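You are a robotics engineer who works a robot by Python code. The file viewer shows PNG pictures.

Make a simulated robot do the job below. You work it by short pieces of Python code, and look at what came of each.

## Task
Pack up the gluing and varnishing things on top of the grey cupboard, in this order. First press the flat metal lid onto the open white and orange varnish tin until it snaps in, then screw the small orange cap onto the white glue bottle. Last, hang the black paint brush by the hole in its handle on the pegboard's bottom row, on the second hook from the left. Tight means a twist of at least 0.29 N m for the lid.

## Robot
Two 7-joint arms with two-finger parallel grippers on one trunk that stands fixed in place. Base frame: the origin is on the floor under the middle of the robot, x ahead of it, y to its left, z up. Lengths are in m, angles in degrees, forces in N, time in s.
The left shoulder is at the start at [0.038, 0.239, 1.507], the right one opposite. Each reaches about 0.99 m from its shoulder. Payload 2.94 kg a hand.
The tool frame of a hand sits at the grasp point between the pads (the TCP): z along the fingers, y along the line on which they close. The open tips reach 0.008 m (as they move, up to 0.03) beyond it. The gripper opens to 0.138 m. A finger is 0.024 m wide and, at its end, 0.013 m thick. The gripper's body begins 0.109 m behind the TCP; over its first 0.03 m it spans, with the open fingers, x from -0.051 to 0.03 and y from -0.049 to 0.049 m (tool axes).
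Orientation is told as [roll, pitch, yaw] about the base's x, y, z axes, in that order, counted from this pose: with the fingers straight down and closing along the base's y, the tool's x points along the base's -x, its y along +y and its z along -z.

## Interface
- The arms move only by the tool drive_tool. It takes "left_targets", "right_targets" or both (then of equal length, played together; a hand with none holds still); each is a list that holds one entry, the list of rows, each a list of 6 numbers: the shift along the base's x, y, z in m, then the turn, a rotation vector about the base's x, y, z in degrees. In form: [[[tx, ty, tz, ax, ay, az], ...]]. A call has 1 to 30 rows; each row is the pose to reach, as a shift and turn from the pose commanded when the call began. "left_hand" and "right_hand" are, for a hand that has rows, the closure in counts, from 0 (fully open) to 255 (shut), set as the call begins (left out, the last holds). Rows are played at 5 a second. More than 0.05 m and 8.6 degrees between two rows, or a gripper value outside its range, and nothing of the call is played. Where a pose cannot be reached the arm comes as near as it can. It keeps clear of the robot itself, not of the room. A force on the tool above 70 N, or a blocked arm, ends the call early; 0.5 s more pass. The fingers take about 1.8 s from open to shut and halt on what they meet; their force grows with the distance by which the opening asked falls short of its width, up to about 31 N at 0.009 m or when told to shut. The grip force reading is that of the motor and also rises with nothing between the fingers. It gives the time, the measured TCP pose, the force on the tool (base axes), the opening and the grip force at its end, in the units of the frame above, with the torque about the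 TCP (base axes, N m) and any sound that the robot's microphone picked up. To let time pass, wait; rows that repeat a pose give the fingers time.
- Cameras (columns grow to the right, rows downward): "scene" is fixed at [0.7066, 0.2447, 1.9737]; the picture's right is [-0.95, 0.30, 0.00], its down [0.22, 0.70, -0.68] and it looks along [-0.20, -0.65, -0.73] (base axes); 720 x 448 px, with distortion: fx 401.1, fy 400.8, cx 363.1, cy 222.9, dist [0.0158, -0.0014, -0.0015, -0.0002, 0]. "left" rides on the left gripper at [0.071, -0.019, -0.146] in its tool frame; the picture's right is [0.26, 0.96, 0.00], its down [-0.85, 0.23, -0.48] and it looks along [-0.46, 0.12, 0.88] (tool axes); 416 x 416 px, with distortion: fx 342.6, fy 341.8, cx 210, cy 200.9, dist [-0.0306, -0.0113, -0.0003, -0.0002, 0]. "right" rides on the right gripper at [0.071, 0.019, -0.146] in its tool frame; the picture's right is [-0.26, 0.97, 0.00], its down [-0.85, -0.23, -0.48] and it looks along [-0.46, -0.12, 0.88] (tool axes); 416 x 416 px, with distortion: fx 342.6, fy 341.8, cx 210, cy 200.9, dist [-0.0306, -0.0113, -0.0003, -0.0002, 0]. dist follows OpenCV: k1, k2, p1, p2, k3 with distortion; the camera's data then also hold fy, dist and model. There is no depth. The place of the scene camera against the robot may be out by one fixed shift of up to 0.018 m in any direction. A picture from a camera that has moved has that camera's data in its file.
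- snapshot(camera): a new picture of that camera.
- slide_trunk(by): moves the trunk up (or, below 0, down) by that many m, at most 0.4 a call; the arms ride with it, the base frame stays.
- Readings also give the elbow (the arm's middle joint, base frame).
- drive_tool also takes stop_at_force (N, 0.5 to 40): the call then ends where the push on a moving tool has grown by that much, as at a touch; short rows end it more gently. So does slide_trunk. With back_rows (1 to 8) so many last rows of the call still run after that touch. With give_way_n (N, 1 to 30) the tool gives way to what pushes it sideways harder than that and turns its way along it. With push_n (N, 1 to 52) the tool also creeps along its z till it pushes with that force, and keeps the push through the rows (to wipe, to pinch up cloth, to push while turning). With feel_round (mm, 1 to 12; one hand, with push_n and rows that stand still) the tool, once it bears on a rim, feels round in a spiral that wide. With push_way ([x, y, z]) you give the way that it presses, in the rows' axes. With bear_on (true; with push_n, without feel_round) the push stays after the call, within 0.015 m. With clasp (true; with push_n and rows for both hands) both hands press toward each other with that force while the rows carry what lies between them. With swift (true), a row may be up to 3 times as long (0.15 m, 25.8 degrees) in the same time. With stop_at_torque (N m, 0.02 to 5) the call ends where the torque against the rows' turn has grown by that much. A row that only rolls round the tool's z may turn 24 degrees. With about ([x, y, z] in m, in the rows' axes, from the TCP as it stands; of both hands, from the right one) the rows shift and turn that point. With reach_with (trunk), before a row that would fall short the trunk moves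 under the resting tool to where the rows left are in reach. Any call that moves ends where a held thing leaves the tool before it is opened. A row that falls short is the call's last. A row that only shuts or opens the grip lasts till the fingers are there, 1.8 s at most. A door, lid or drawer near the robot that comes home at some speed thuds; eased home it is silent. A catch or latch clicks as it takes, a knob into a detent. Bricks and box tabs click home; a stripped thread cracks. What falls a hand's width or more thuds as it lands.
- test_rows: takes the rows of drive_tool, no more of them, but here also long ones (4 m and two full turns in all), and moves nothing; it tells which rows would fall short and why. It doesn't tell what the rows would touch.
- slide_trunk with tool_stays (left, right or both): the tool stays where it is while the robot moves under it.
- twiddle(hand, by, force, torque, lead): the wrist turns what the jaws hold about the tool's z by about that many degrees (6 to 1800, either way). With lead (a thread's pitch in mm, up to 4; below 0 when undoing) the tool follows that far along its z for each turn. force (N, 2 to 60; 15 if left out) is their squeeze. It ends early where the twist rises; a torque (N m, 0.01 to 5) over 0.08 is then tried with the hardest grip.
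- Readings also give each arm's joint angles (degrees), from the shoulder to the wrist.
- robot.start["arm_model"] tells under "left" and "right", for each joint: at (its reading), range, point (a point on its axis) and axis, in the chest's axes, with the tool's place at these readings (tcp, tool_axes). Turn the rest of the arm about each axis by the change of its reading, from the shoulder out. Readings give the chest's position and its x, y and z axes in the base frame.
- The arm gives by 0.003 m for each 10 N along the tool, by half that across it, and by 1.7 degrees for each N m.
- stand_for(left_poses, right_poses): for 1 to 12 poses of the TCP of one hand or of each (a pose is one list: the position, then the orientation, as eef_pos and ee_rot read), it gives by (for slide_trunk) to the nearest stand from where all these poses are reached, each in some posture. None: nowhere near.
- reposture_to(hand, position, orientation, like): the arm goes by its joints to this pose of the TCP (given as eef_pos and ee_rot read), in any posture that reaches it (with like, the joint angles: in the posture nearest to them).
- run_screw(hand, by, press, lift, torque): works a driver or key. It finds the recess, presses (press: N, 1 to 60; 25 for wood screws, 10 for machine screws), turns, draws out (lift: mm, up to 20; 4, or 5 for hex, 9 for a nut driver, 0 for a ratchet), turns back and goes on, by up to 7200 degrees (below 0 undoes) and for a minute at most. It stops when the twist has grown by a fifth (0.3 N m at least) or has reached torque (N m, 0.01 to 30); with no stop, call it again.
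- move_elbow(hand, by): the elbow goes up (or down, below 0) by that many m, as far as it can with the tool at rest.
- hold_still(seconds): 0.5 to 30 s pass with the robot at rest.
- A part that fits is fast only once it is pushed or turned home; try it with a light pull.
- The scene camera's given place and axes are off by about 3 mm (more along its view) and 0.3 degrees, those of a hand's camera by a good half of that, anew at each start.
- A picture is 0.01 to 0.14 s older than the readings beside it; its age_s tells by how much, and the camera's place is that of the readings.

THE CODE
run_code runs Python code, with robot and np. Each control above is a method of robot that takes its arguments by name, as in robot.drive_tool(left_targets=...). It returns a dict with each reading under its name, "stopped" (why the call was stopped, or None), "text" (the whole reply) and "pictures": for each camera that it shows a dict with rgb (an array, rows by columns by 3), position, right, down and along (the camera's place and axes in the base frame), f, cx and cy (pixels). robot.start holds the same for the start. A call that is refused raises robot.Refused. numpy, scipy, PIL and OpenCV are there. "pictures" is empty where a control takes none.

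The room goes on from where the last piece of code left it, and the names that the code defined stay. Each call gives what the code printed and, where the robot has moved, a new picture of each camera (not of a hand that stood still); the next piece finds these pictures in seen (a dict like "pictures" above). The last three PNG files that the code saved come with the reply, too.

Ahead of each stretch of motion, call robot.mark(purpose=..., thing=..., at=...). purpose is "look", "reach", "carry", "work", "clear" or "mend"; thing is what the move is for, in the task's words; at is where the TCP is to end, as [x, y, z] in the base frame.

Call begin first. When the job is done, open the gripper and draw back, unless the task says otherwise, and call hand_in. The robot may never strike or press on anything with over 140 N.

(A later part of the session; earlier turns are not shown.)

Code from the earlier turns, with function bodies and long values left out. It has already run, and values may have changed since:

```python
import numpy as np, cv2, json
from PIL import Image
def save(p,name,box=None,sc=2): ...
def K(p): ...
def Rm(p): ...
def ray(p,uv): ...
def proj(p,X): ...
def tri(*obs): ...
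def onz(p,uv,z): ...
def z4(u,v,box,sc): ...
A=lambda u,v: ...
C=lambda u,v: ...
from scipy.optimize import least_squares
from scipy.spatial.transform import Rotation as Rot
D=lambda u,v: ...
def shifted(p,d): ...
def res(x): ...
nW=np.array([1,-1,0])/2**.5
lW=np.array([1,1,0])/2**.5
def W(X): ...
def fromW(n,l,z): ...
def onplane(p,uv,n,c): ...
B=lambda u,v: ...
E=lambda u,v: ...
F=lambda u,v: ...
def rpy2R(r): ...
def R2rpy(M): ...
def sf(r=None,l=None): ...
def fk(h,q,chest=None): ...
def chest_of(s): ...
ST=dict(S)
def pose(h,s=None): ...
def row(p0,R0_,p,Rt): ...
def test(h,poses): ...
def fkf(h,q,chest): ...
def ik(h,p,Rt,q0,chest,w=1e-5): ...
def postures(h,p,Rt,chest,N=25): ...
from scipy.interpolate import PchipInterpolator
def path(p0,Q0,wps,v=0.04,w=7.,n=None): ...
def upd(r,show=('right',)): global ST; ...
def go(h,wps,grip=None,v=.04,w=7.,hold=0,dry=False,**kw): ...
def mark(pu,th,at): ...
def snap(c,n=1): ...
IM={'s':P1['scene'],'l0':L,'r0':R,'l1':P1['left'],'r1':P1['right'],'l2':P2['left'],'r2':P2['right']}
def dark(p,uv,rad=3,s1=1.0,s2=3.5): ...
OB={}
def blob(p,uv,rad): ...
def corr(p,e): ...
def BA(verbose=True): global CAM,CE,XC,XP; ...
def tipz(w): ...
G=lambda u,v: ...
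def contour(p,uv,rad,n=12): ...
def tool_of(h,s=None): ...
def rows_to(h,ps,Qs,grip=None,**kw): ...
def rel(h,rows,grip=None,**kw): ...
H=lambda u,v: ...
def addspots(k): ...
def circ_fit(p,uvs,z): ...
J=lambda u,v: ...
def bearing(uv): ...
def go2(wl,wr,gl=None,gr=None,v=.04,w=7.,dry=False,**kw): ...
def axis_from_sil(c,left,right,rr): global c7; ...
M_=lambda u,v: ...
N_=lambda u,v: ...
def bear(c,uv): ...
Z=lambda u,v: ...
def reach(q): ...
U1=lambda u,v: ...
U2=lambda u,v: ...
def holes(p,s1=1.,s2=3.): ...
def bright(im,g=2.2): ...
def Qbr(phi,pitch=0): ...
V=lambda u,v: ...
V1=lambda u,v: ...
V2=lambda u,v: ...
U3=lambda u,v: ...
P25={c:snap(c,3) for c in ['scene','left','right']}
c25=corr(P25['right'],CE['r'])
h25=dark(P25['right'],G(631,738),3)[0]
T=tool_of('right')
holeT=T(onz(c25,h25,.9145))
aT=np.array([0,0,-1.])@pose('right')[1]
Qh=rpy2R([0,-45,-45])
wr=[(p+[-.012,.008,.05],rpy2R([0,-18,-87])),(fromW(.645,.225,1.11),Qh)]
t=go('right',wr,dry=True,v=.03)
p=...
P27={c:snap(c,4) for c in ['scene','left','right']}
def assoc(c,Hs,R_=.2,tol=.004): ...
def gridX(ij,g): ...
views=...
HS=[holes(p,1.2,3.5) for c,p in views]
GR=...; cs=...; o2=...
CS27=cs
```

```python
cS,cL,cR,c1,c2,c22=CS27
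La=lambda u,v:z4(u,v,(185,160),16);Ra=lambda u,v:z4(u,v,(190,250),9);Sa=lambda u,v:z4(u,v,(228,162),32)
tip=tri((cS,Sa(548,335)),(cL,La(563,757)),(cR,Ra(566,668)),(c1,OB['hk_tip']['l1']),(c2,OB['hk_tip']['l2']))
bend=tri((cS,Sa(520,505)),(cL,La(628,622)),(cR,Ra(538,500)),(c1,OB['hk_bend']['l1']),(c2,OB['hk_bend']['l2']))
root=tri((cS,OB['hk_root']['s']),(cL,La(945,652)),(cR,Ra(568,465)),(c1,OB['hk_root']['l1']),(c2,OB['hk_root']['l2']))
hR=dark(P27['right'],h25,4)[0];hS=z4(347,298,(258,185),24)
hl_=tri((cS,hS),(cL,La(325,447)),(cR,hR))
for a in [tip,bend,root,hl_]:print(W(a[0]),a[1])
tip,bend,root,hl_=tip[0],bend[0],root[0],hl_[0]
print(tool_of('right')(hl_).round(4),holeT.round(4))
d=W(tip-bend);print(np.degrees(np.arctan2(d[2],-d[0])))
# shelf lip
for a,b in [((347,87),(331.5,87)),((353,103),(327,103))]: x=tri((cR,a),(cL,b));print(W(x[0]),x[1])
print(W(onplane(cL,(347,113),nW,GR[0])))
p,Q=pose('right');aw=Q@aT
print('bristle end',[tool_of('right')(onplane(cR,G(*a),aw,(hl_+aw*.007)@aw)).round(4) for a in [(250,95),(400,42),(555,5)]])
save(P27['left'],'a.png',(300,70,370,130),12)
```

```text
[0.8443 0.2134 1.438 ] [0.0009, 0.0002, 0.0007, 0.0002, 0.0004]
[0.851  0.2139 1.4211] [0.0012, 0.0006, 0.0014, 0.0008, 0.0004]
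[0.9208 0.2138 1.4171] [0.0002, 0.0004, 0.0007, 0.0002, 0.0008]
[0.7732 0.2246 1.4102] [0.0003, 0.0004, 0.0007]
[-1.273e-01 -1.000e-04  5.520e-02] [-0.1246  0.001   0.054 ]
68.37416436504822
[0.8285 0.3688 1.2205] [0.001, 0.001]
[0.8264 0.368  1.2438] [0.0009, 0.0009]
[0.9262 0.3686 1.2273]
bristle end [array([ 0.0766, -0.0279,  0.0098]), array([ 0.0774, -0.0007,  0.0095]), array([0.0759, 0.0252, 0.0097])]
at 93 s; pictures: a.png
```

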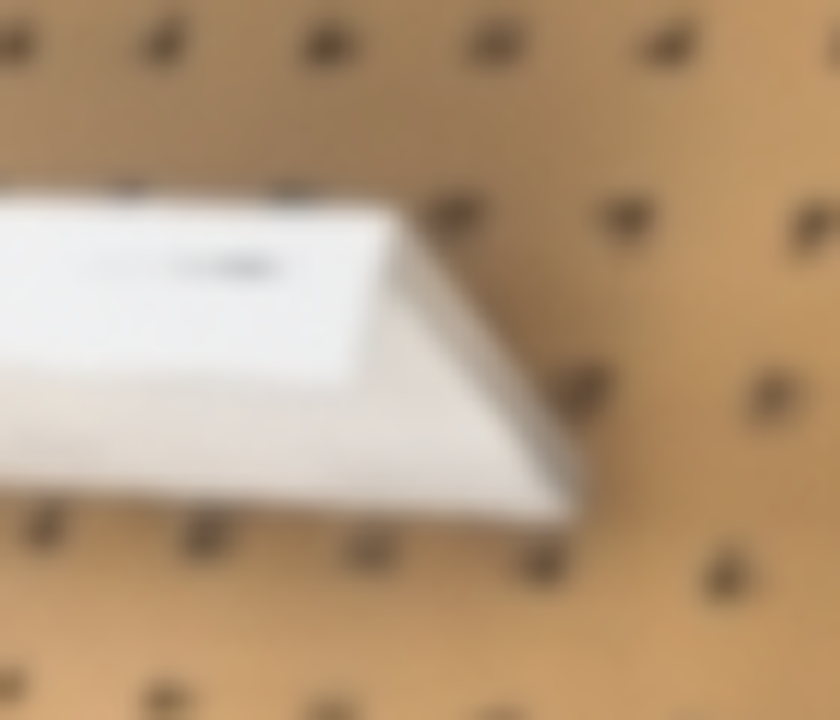

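```python
holeT=np.array([-.1265,.0001,.0548]);hcT=holeT+aT*.006
def Qbeta(b): return rpy2R([0,-(b+14.5),-45]) if b+14.5<89 else Rot.from_rotvec(-lW*(b+14.5),degrees=True).as_matrix()@rpy2R([0,0,-45])
print(abs(Rot.from_rotvec(-lW*45,degrees=True).as_matrix()@rpy2R([0,0,-45])-Qbeta(30.5)).max())
def at_hole(X,b): Q=Qbeta(b);return (np.array(X)-Q@hcT,Q)
dup=fromW(-.368,0,.93);tip=fromW(.8443,.2136,1.438);bend=fromW(.851,.2138,1.421)
wr=[at_hole(fromW(.805,.218,1.452),26),at_hole(tip+dup*.016,25)]
t=test('right',wr+[at_hole(bend+dup*.005,30),at_hole(bend,60),at_hole(bend+nW*.008,78)]);print(t)
def regi(p,c,R_=.2):
    c0=corr(p,CE[c]);uv,ij=assoc(c0,holes(p,1.2,3.5),R_)
    o=least_squares(lambda e:np.r_[((proj(corr(c0,e),gridX(ij,GR))-uv)/.3).ravel(),e/np.r_[[.001]*3,[.002]*3]],np.zeros(6),x_scale=1e-3,loss='soft_l1');return corr(c0,o.x)
def look(n=3):
    global PP,CC,HX
    PP={c:snap(c,n) for c in ['scene','left','right']};CC=dict(scene=cS,left=regi(PP['left'],'l'),right=regi(PP['right'],'r'))
    p,Q=pose('right');X=p+Q@holeT
    try:
        a=dark(PP['scene'],proj(cS,X)[0],3,.8,1.6)[0];b=dark(PP['right'],h25,6)[0];HX,e=tri((cS,a),(CC['right'],b));print('decal px',np.round(b,1),'seen',W(HX),e,'by readings',W(X))
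    except Exception as ex: HX=X;print('no decal',ex)
    hc=HX+Q@aT*.006;print('hole centre',W(hc),'- tip',W(hc-tip),'- bend',W(hc-bend))
    for c,nm,rd,s in [('left','a.png',36,14),('scene','b.png',32,16),('right','c.png',60,8)]:
        u_,v_=proj(CC[c],tip)[0].astype(int);save(bright(PP[c]['rgb'],1.15),nm,(u_-rd,v_-rd,u_+rd,v_+rd),s)
    return hc
if 'every' in t:
    r=go('right',wr,v=.018)
    hc=look()
```

```text
5.551115123125783e-17
every row is in reach
t 94.9 stopped: None
right [0.6487, -0.3457, 1.4229] [-0.3, -39.4, -44.8] F [-0.1, -1.5, -0.9] M [0.03, 0.05, 0.0] w 0.0507 30.2 q [102.5, 69.4, -79.1, 108.0, 74.1, -101.3, 100.3] el [0.2913, -0.4863, 1.5559]
   right joints allow a turn about the tool's z of : [70.0, -270.0]
decal px [251.3 295.2] seen [0.8358 0.2138 1.4598] [0.0001, 0.0001] by readings [0.8357 0.2145 1.4608]
hole centre [0.8383 0.2138 1.4544] - tip [-0.006   0.0002  0.0164] - bend [-0.0127  0.      0.0334]
at 95 s; pictures: scene, right, a.png, b.png, c.png
```

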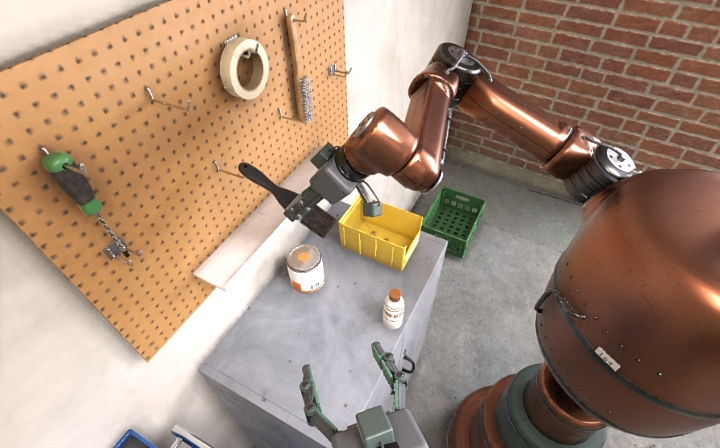

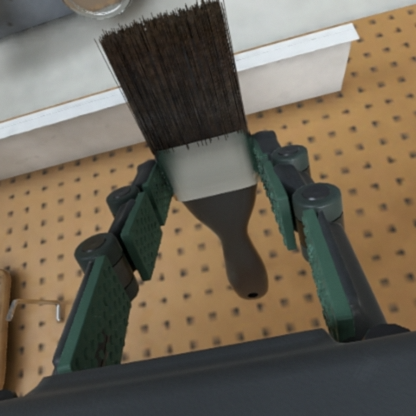

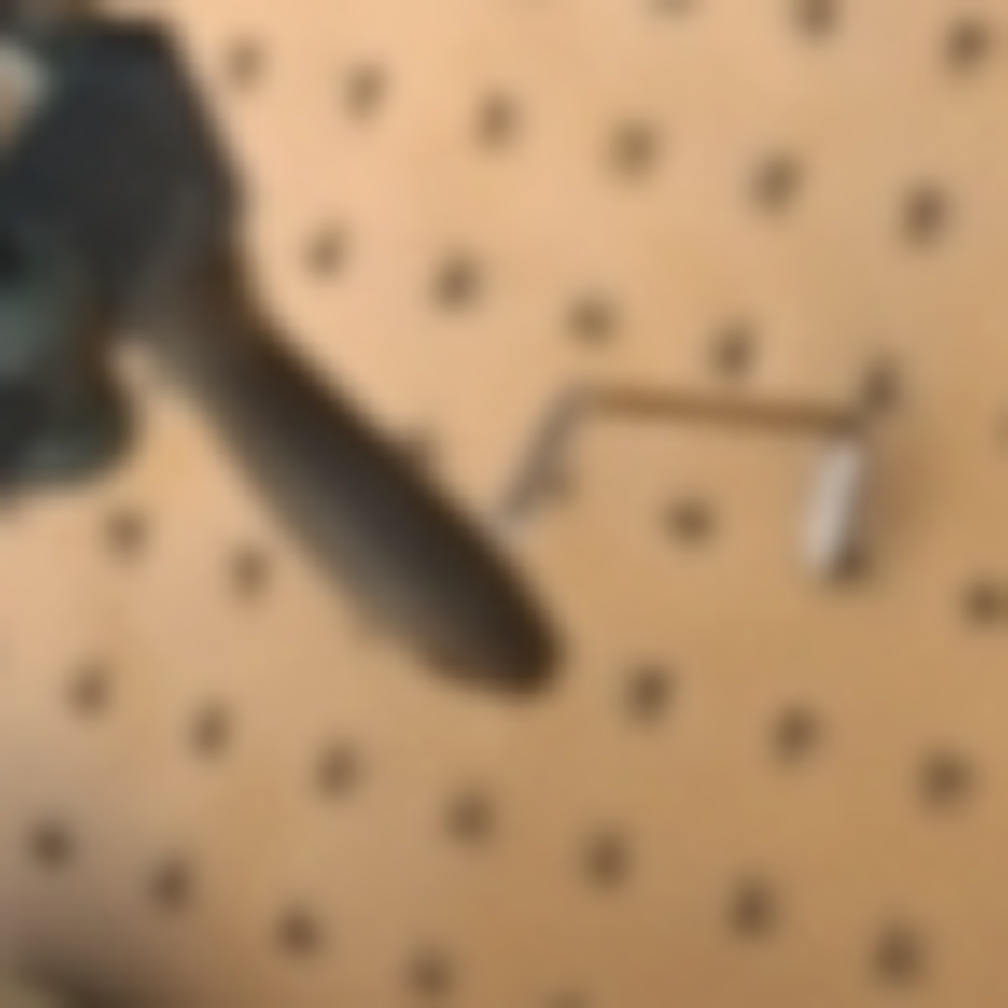

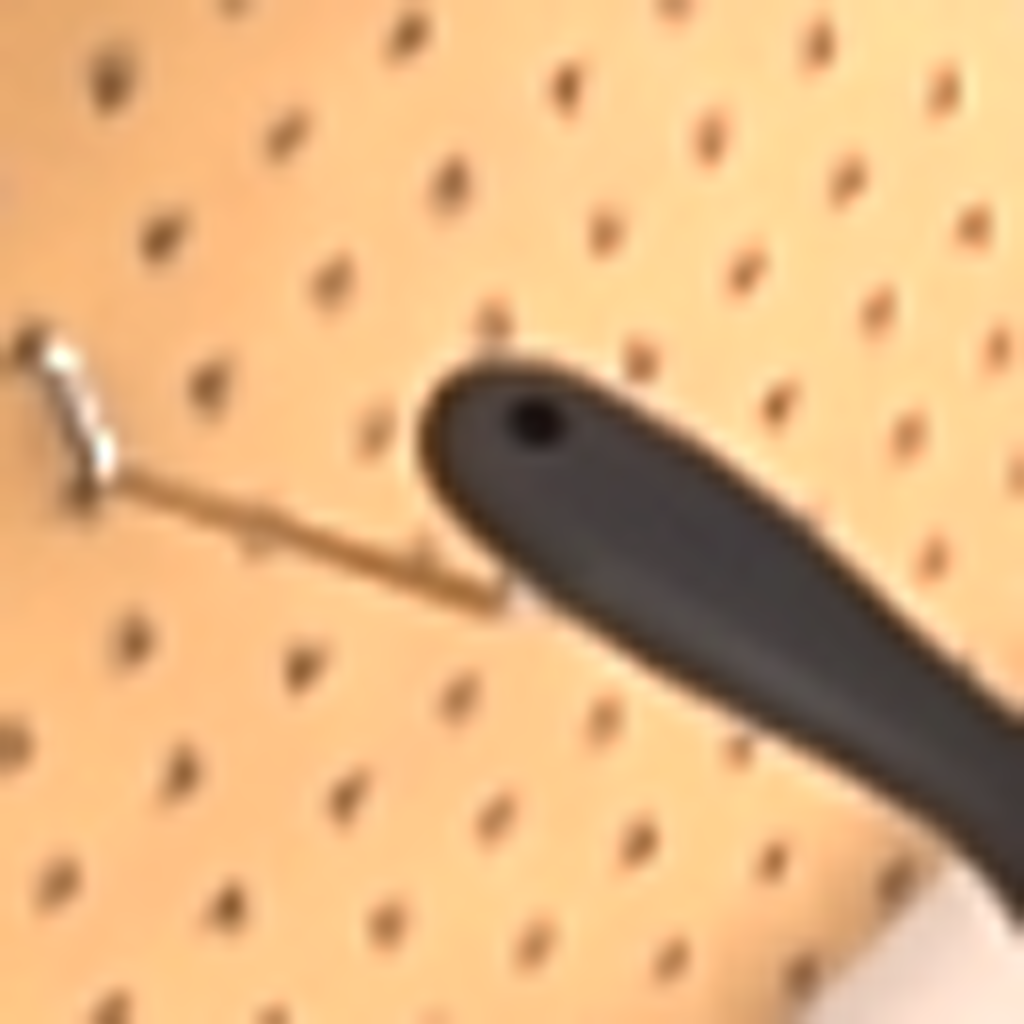

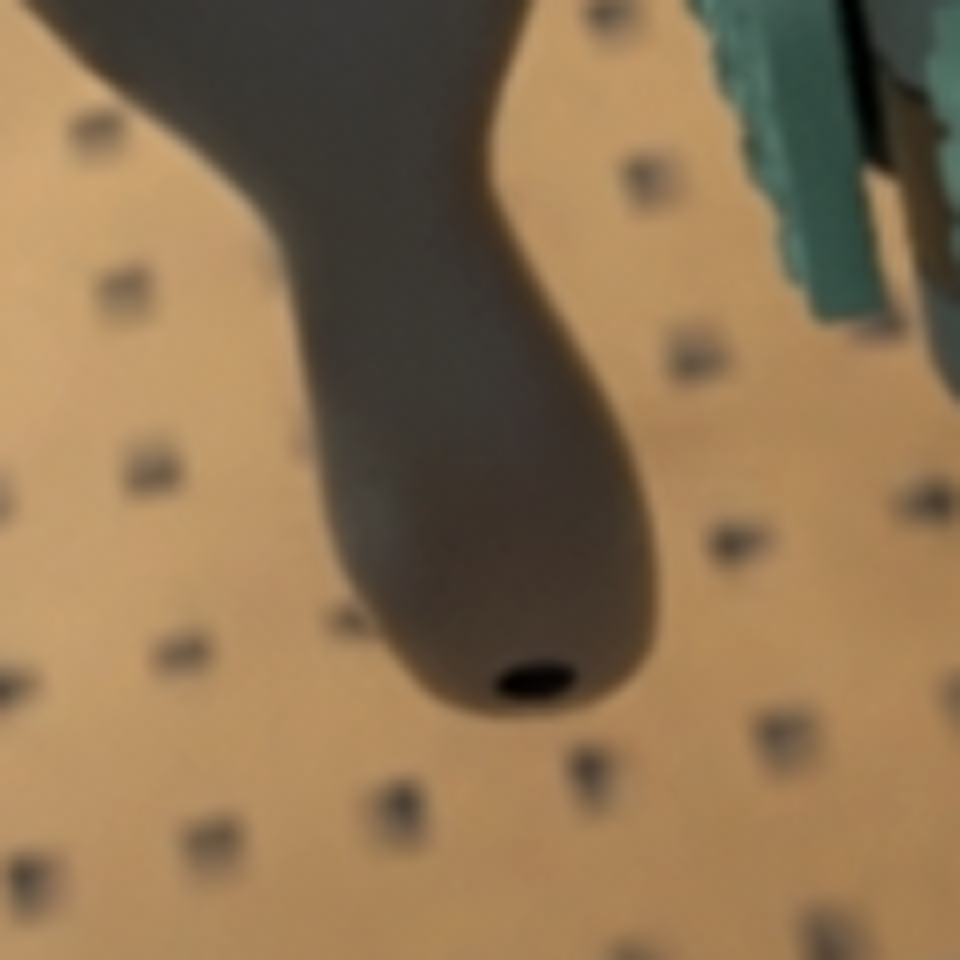

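```python
d=(bend+dup*.009)-hc;print(W(d))
mark('carry','black paint brush',pose('right')[0]+d)
r=rel('right',[d*s for s in np.linspace(0,1,15)[1:]],stop_at_force=1.5)
hc=look()
```

```text
[ 0.0094 -0.     -0.025 ]
t 98.3 stopped: None
right [0.6552, -0.3527, 1.3974] [-0.3, -39.4, -44.8] F [0.2, 0.0, -1.0] M [0.01, 0.03, 0.01] w 0.0507 30.2 q [99.8, 69.8, -79.8, 108.6, 71.8, -99.2, 100.9] el [0.2927, -0.4928, 1.5414]
   right joints allow a turn about the tool's z of : [70.0, -270.0]
decal px [255.6 294.6] seen [0.8518 0.2145 1.4359] [0.0024, 0.0024] by readings [0.8452 0.2142 1.4353]
hole centre [0.8543 0.2145 1.4305] - tip [ 0.01    0.0009 -0.0075] - bend [0.0033 0.0007 0.0095]
at 98 s; pictures: scene, right, a.png, b.png, c.png
```

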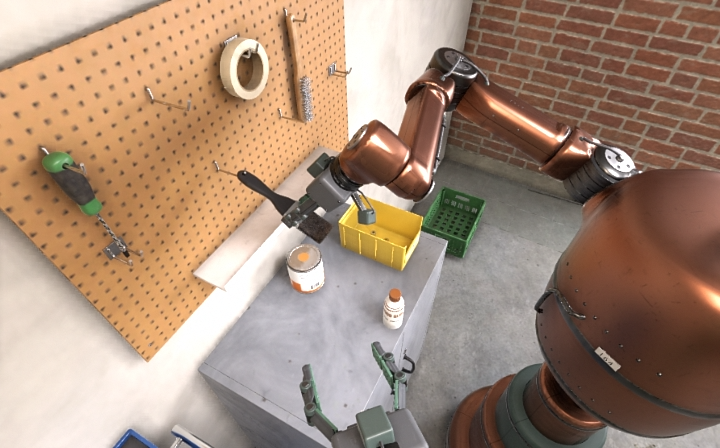

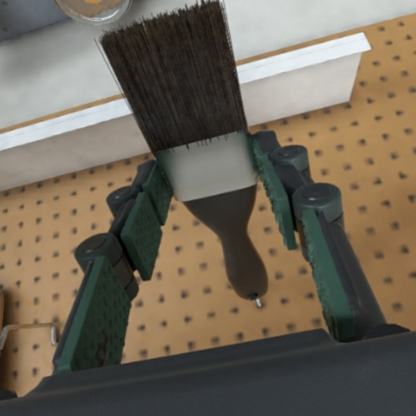

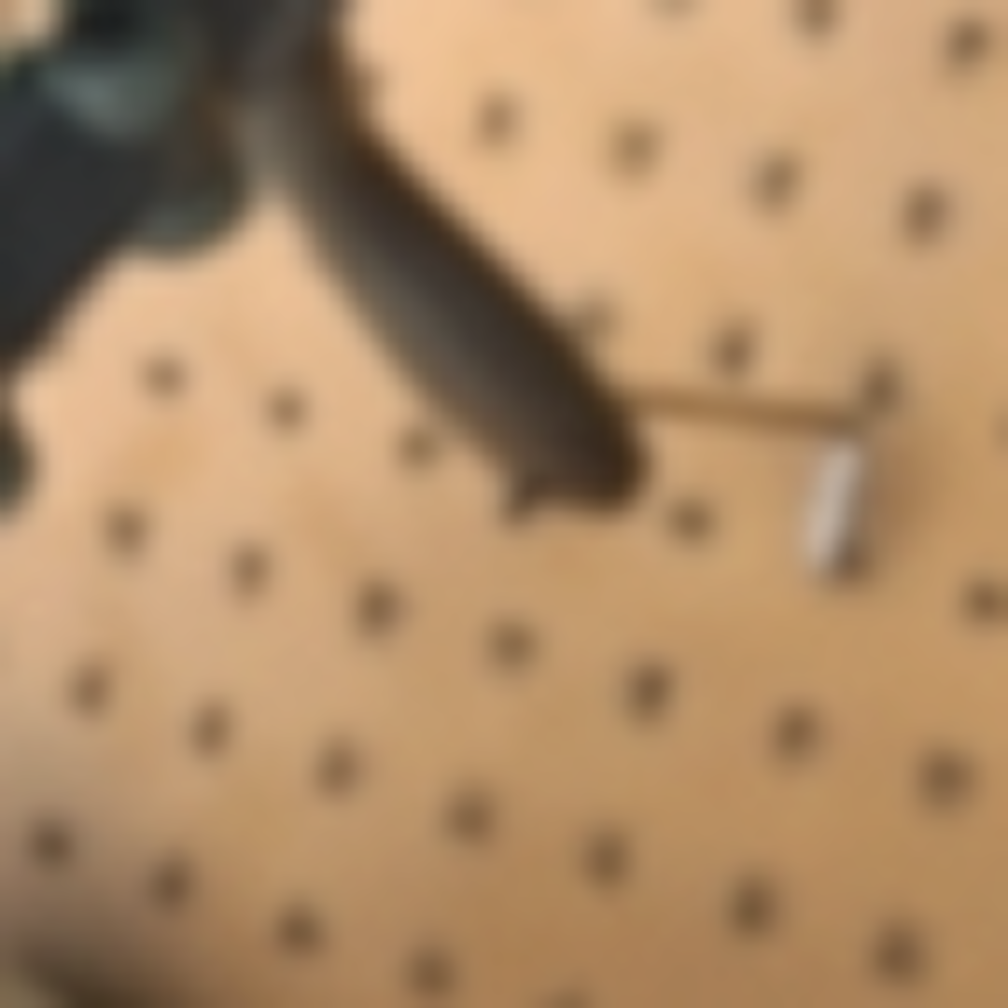

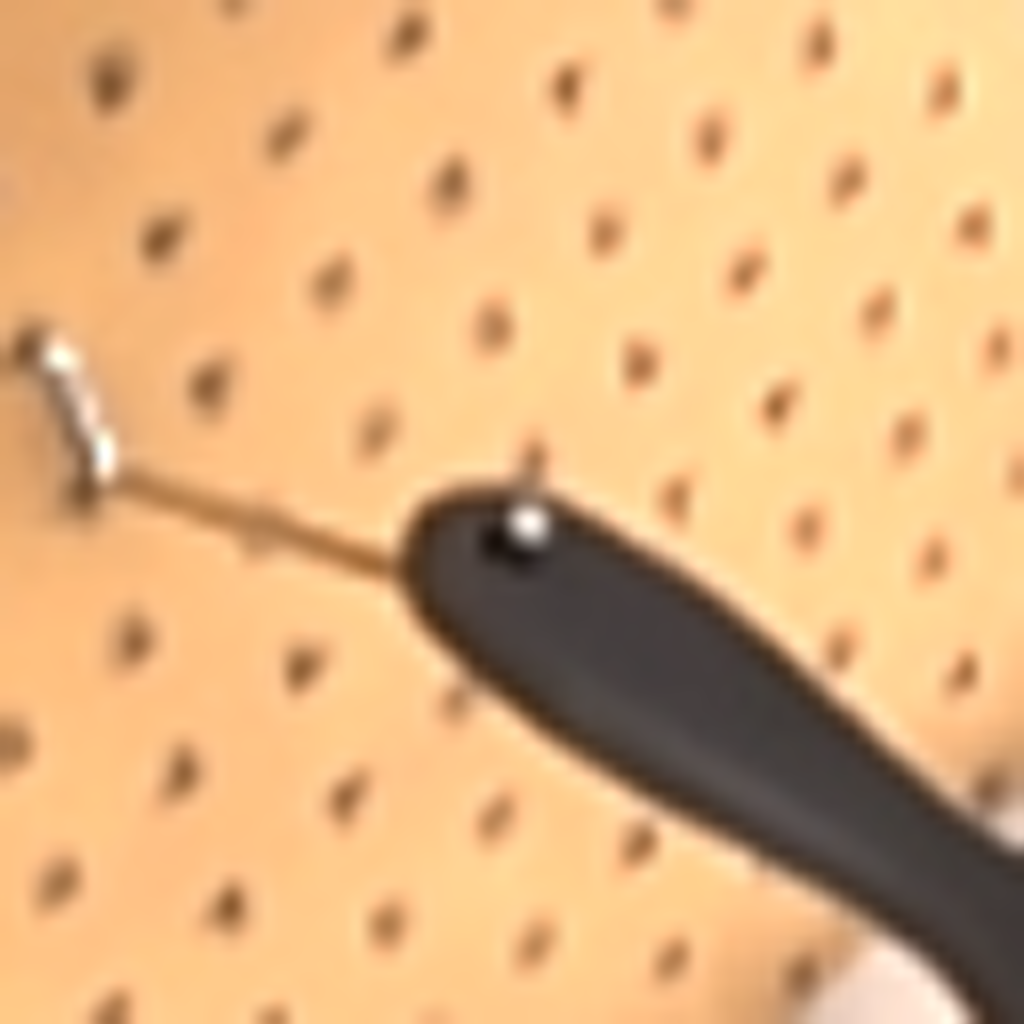

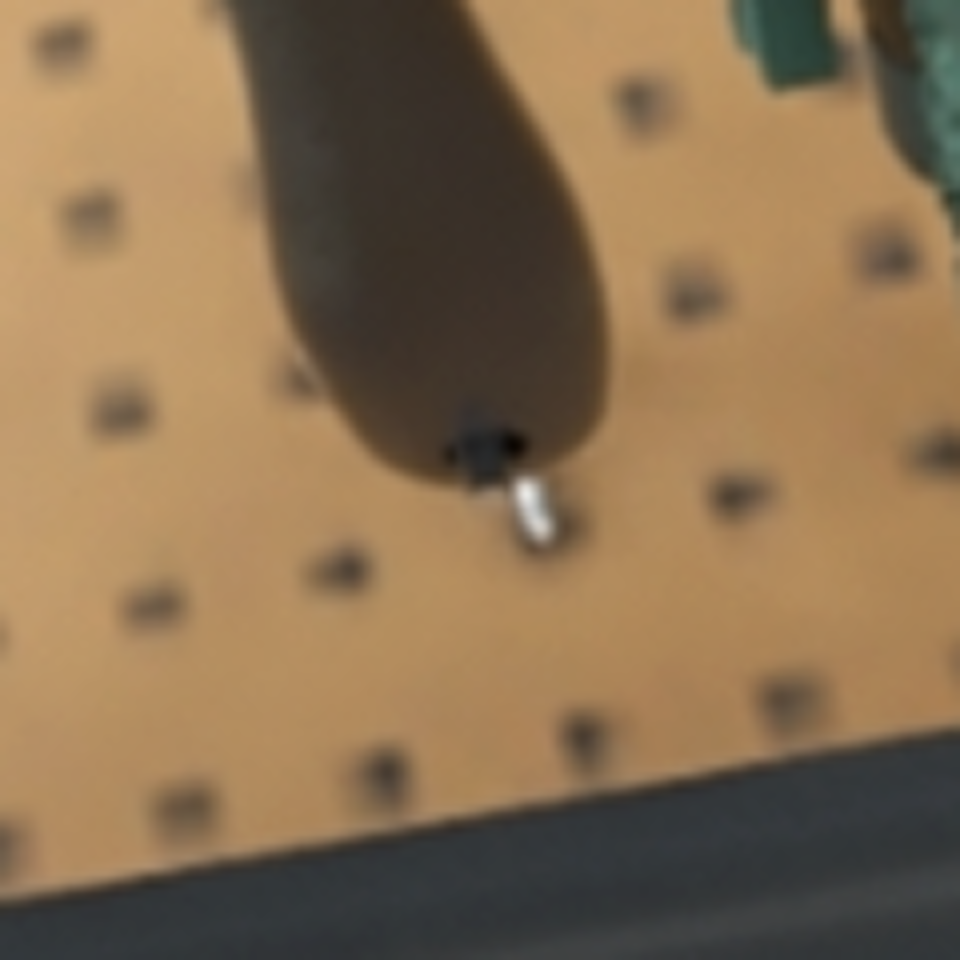

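```python
p,Q=pose('right');ab=[float(x) for x in Q@hcT]
cur=PchipInterpolator([25,40,55,70,76],[[-.0033,.0085],[-.0009,.0045],[.0014,.002],[.0045,.0005],[.0065,0]])
bs=np.r_[26.5,np.arange(29,74,2.8),74]
rows=[np.r_[fromW(cur(b)[0]+.0033,0,cur(b)[1]-.0085),-lW*(b-25)] for b in bs]
mark('carry','black paint brush',at_hole(bend+nW*.006,74)[0])
r=rel('right',rows,about=ab,stop_at_force=2.5)
hc=look()
save(PP['left'],'a.png',(100,50,300,250),5)
```

```text
t 102.2 stopped: stopped in row 12 (right hand): the force on the tool changed by as much as was asked; the commanded pose now lies on the row's line, as far along as the tool got
right [0.6768, -0.3773, 1.3347] [0.4, -66.3, -45.3] F [0.0, 0.4, 0.5] M [-0.12, -0.1, 0.02] w 0.0507 29.8 q [90.9, 67.7, -93.7, 116.9, 35.2, -99.6, 115.8] el [0.3096, -0.4962, 1.4901]
   right joints allow a turn about the tool's z of : [150.0, -310.0]
   stopped in row 12 (right hand) : the force on the tool changed by as much as was asked; the commanded pose now lies on the row's line, as far along as the tool got
decal px [256.1 294.7] seen [0.845  0.2168 1.4283] [0.0002, 0.0002] by readings [0.8464 0.2117 1.4285]
hole centre [0.8497 0.2168 1.4246] - tip [ 0.0054  0.0032 -0.0134] - bend [-0.0013  0.003   0.0036]
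at 102 s; pictures: scene, right, b.png, c.png, a.png
```

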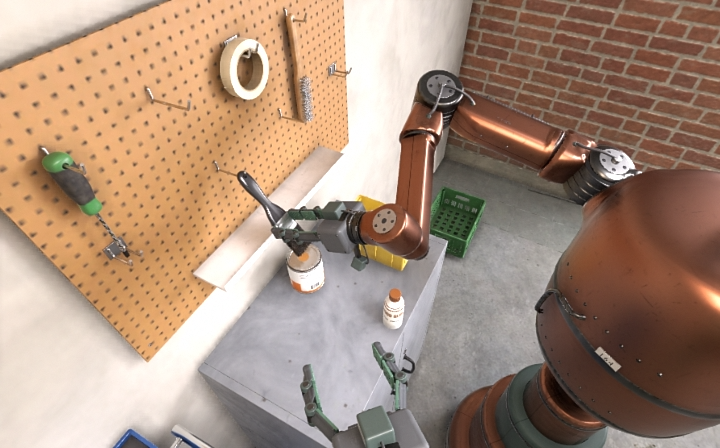

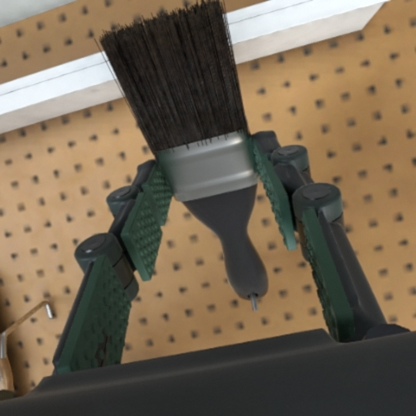

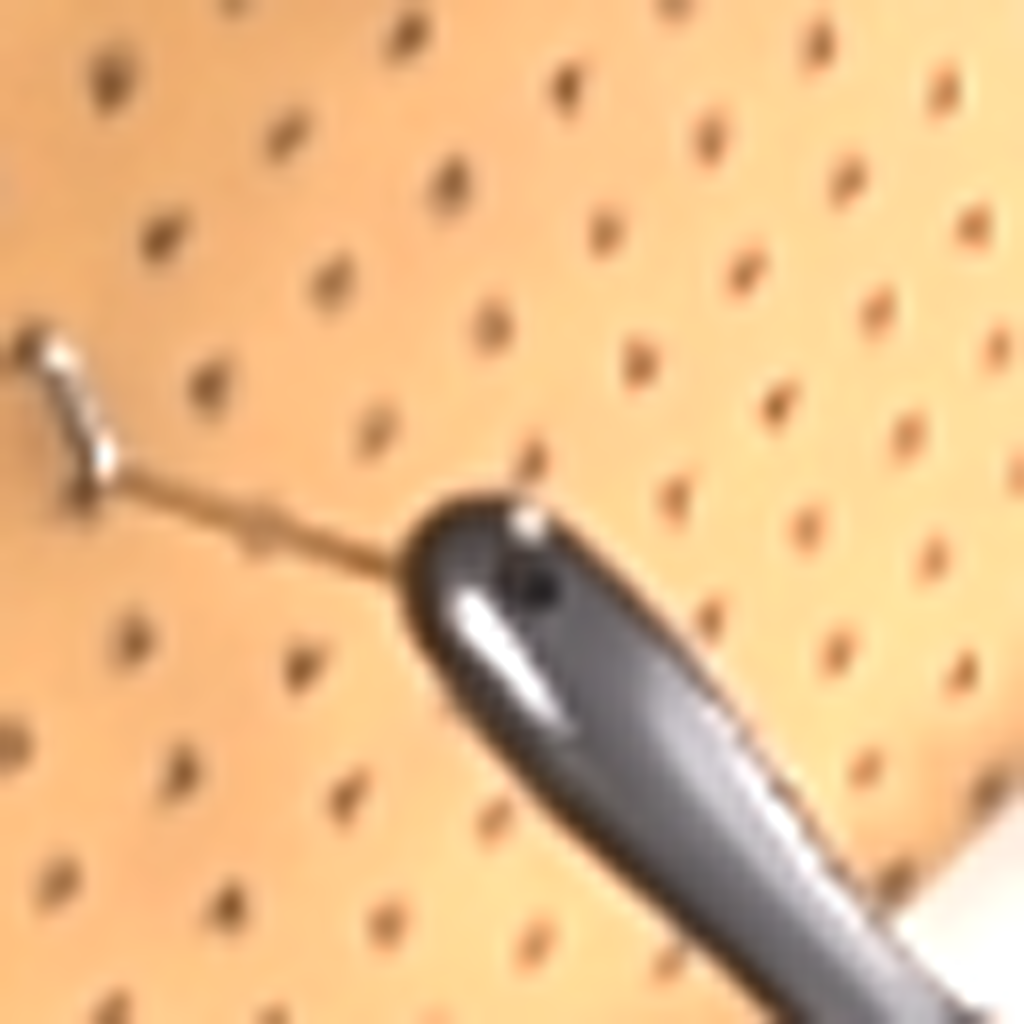

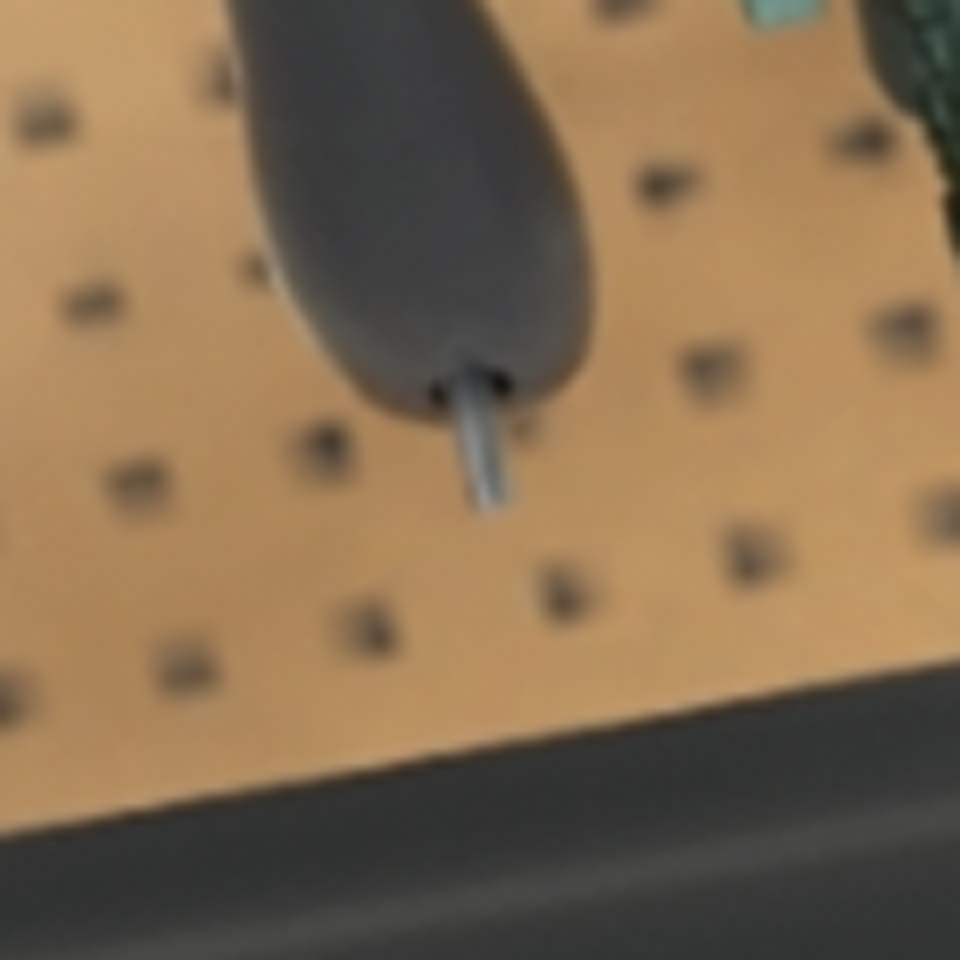

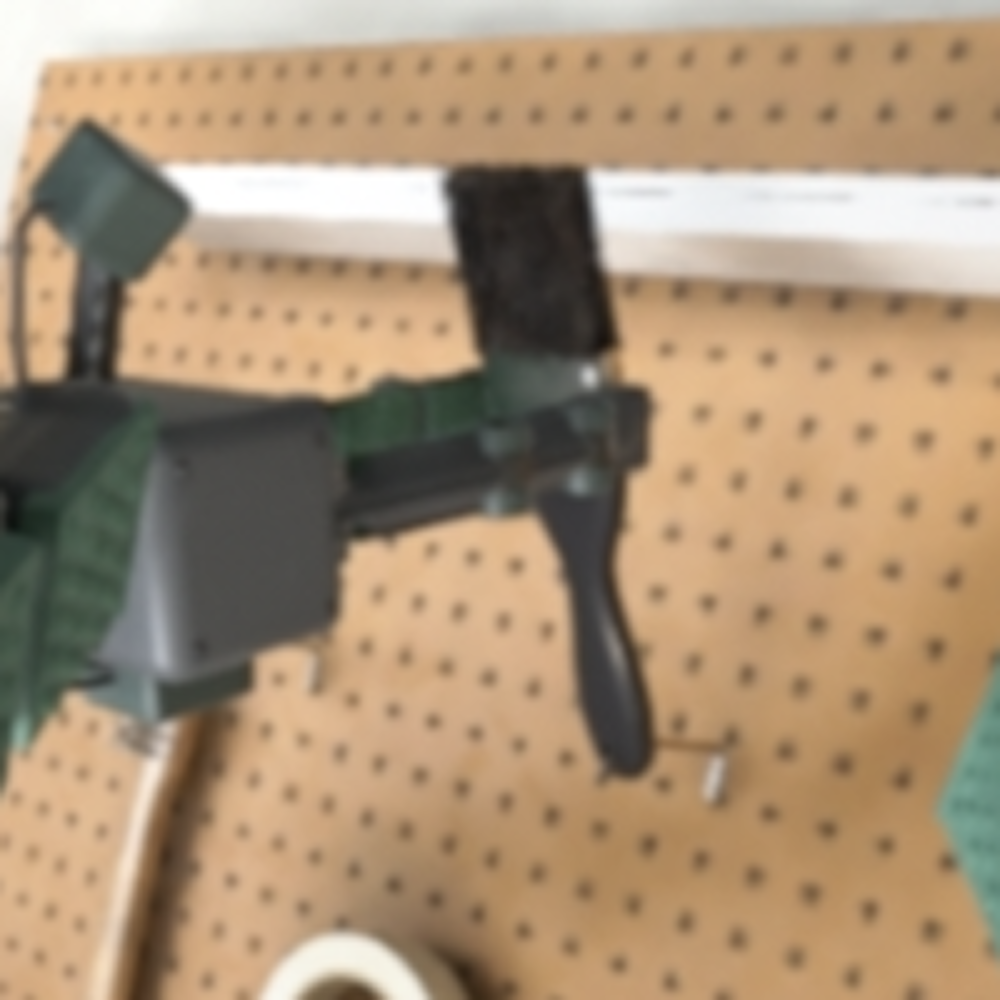

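```python
r=upd(robot.hold_still(seconds=1.0))
print('F',W(r['right_mean force']),'M',W(r['right_moment']))
a=P27['right']['rgb'];b=PP['right']['rgb']
save(np.hstack([bright(a[255:320,220:285],1.6),bright(b[255:320,220:285],1.6)]),'a.png',None,10)
im=cv2.resize(bright(b[255:320,220:285],1.6),None,fx=14,fy=14,interpolation=cv2.INTER_CUBIC)
for X in [tip,bend,root]:
    uv=((proj(CC['right'],X)[0]-[220,255]+.5)*14).astype(int);cv2.circle(im,tuple(map(int,uv)),6,(255,0,0),2)
Image.fromarray(im).save('b.png')
```

```text
t 103.2 stopped: None
right [0.6772, -0.3774, 1.3345] [0.4, -66.4, -45.3] F [-0.3, 0.6, 1.6] M [-0.08, -0.11, -0.04] w 0.0507 30.3 q [90.9, 67.6, -93.8, 116.9, 35.0, -99.7, 115.8] el [0.3096, -0.4962, 1.4901]
   left_mean force : [0.07, 0.06, -0.23]
   right_mean force : [0.35, 0.13, 0.97]
F [0.1556 0.3394 0.97  ] M [ 0.0212 -0.1344 -0.04  ]
at 103 s; pictures: scene, a.png, b.png
```

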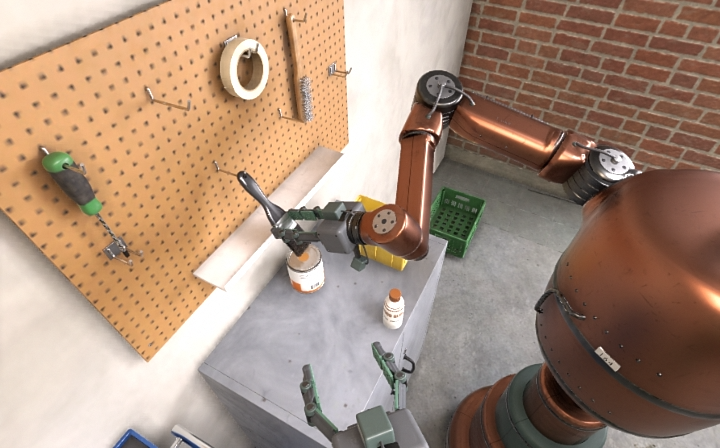

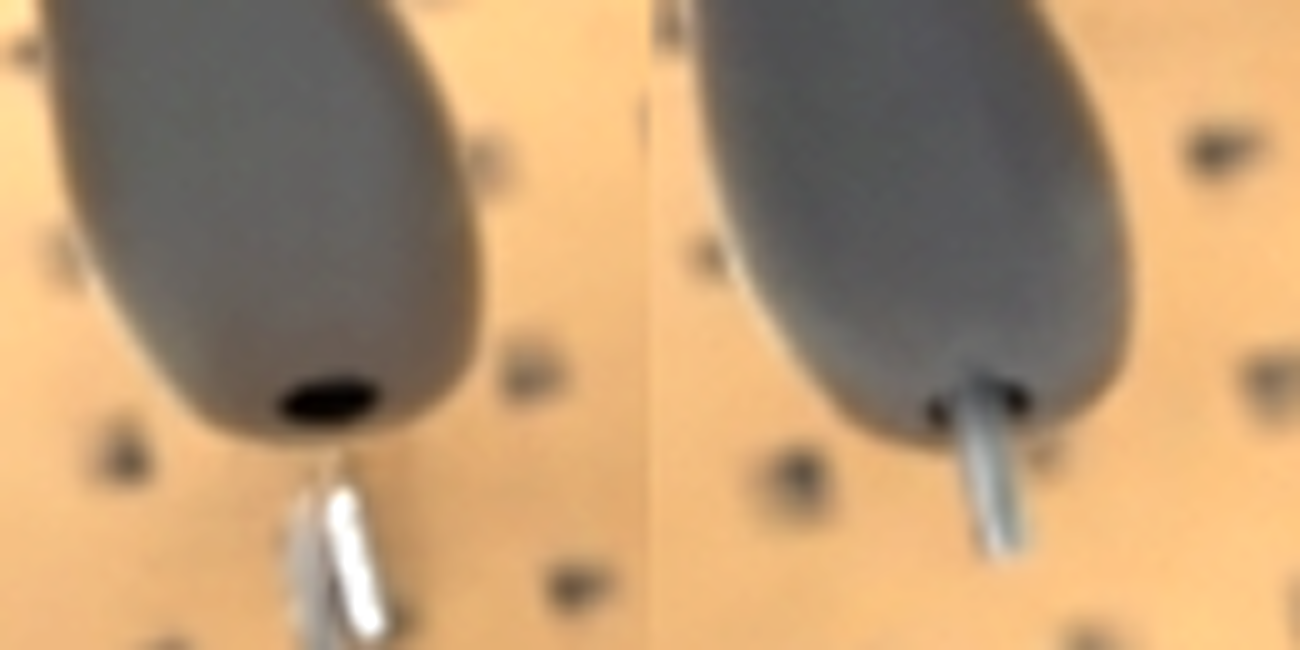

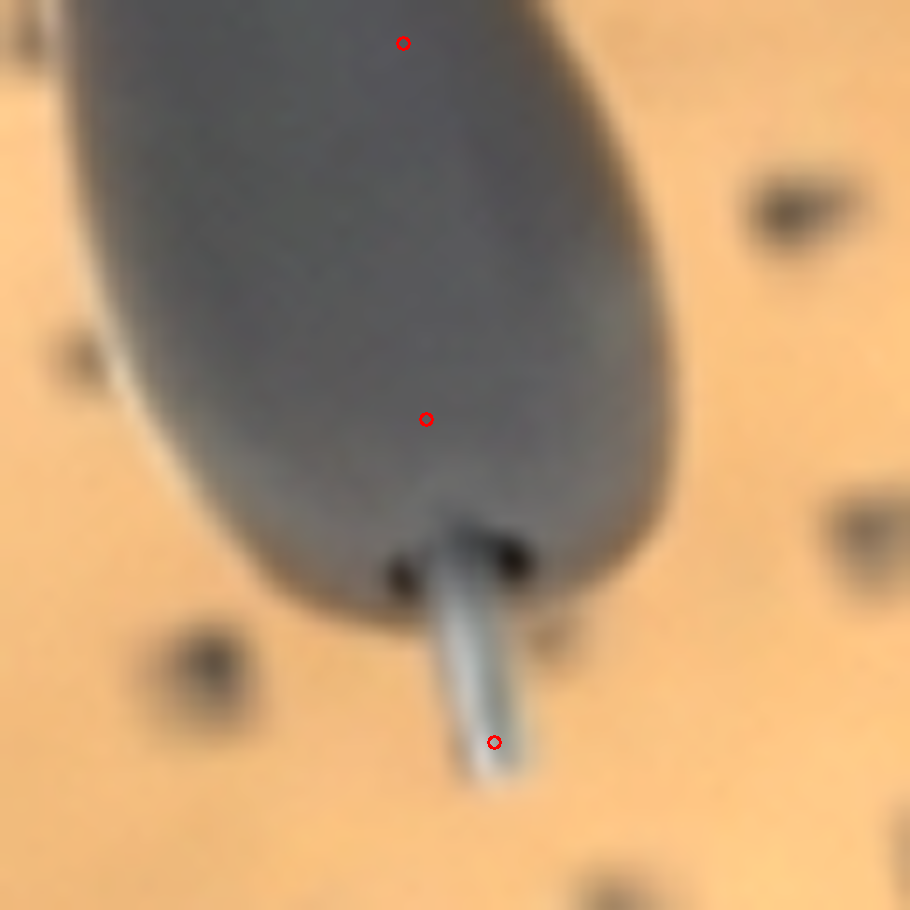

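```python
p,Q=pose('right');ab=[float(x) for x in Q@hcT]
cur=PchipInterpolator([0,4,12,23],[[0,0],[.0012,.0005],[.0035,-.0005],[.006,-.002]])
rows=[np.r_[fromW(cur(b)[0],0,cur(b)[1]),-lW*b] for b in [1.5,4,6.5,9,11.5,14,16.5,19,21.5,23]]
r=rel('right',rows,about=ab,stop_at_force=3.5)
print('F',W(r['right_wrist_force']),'M',W(r['right_moment']))
hc=look()
save(PP['left'],'a.png',(100,50,300,250),5)
```

```text
t 106.4 stopped: None
right [0.7133, -0.411, 1.297] [-3.2, -89.5, -41.8] F [0.6, 0.0, -0.9] M [0.0, 0.0, 0.04] w 0.0507 30.4 q [84.0, 61.6, -106.6, 105.3, 7.3, -101.6, 125.1] el [0.3311, -0.4836, 1.4416]
   right joints allow a turn about the tool's z of : [120.0, -320.0]
F [ 0.4243  0.4243 -0.9   ] M [0.   0.   0.04]
no decal 'NoneType' object is not subscriptable
hole centre [0.8567 0.2139 1.4215] - tip [ 0.0124  0.0003 -0.0165] - bend [0.0057 0.0001 0.0005]
at 106 s; pictures: scene, right, b.png, c.png, a.png
```

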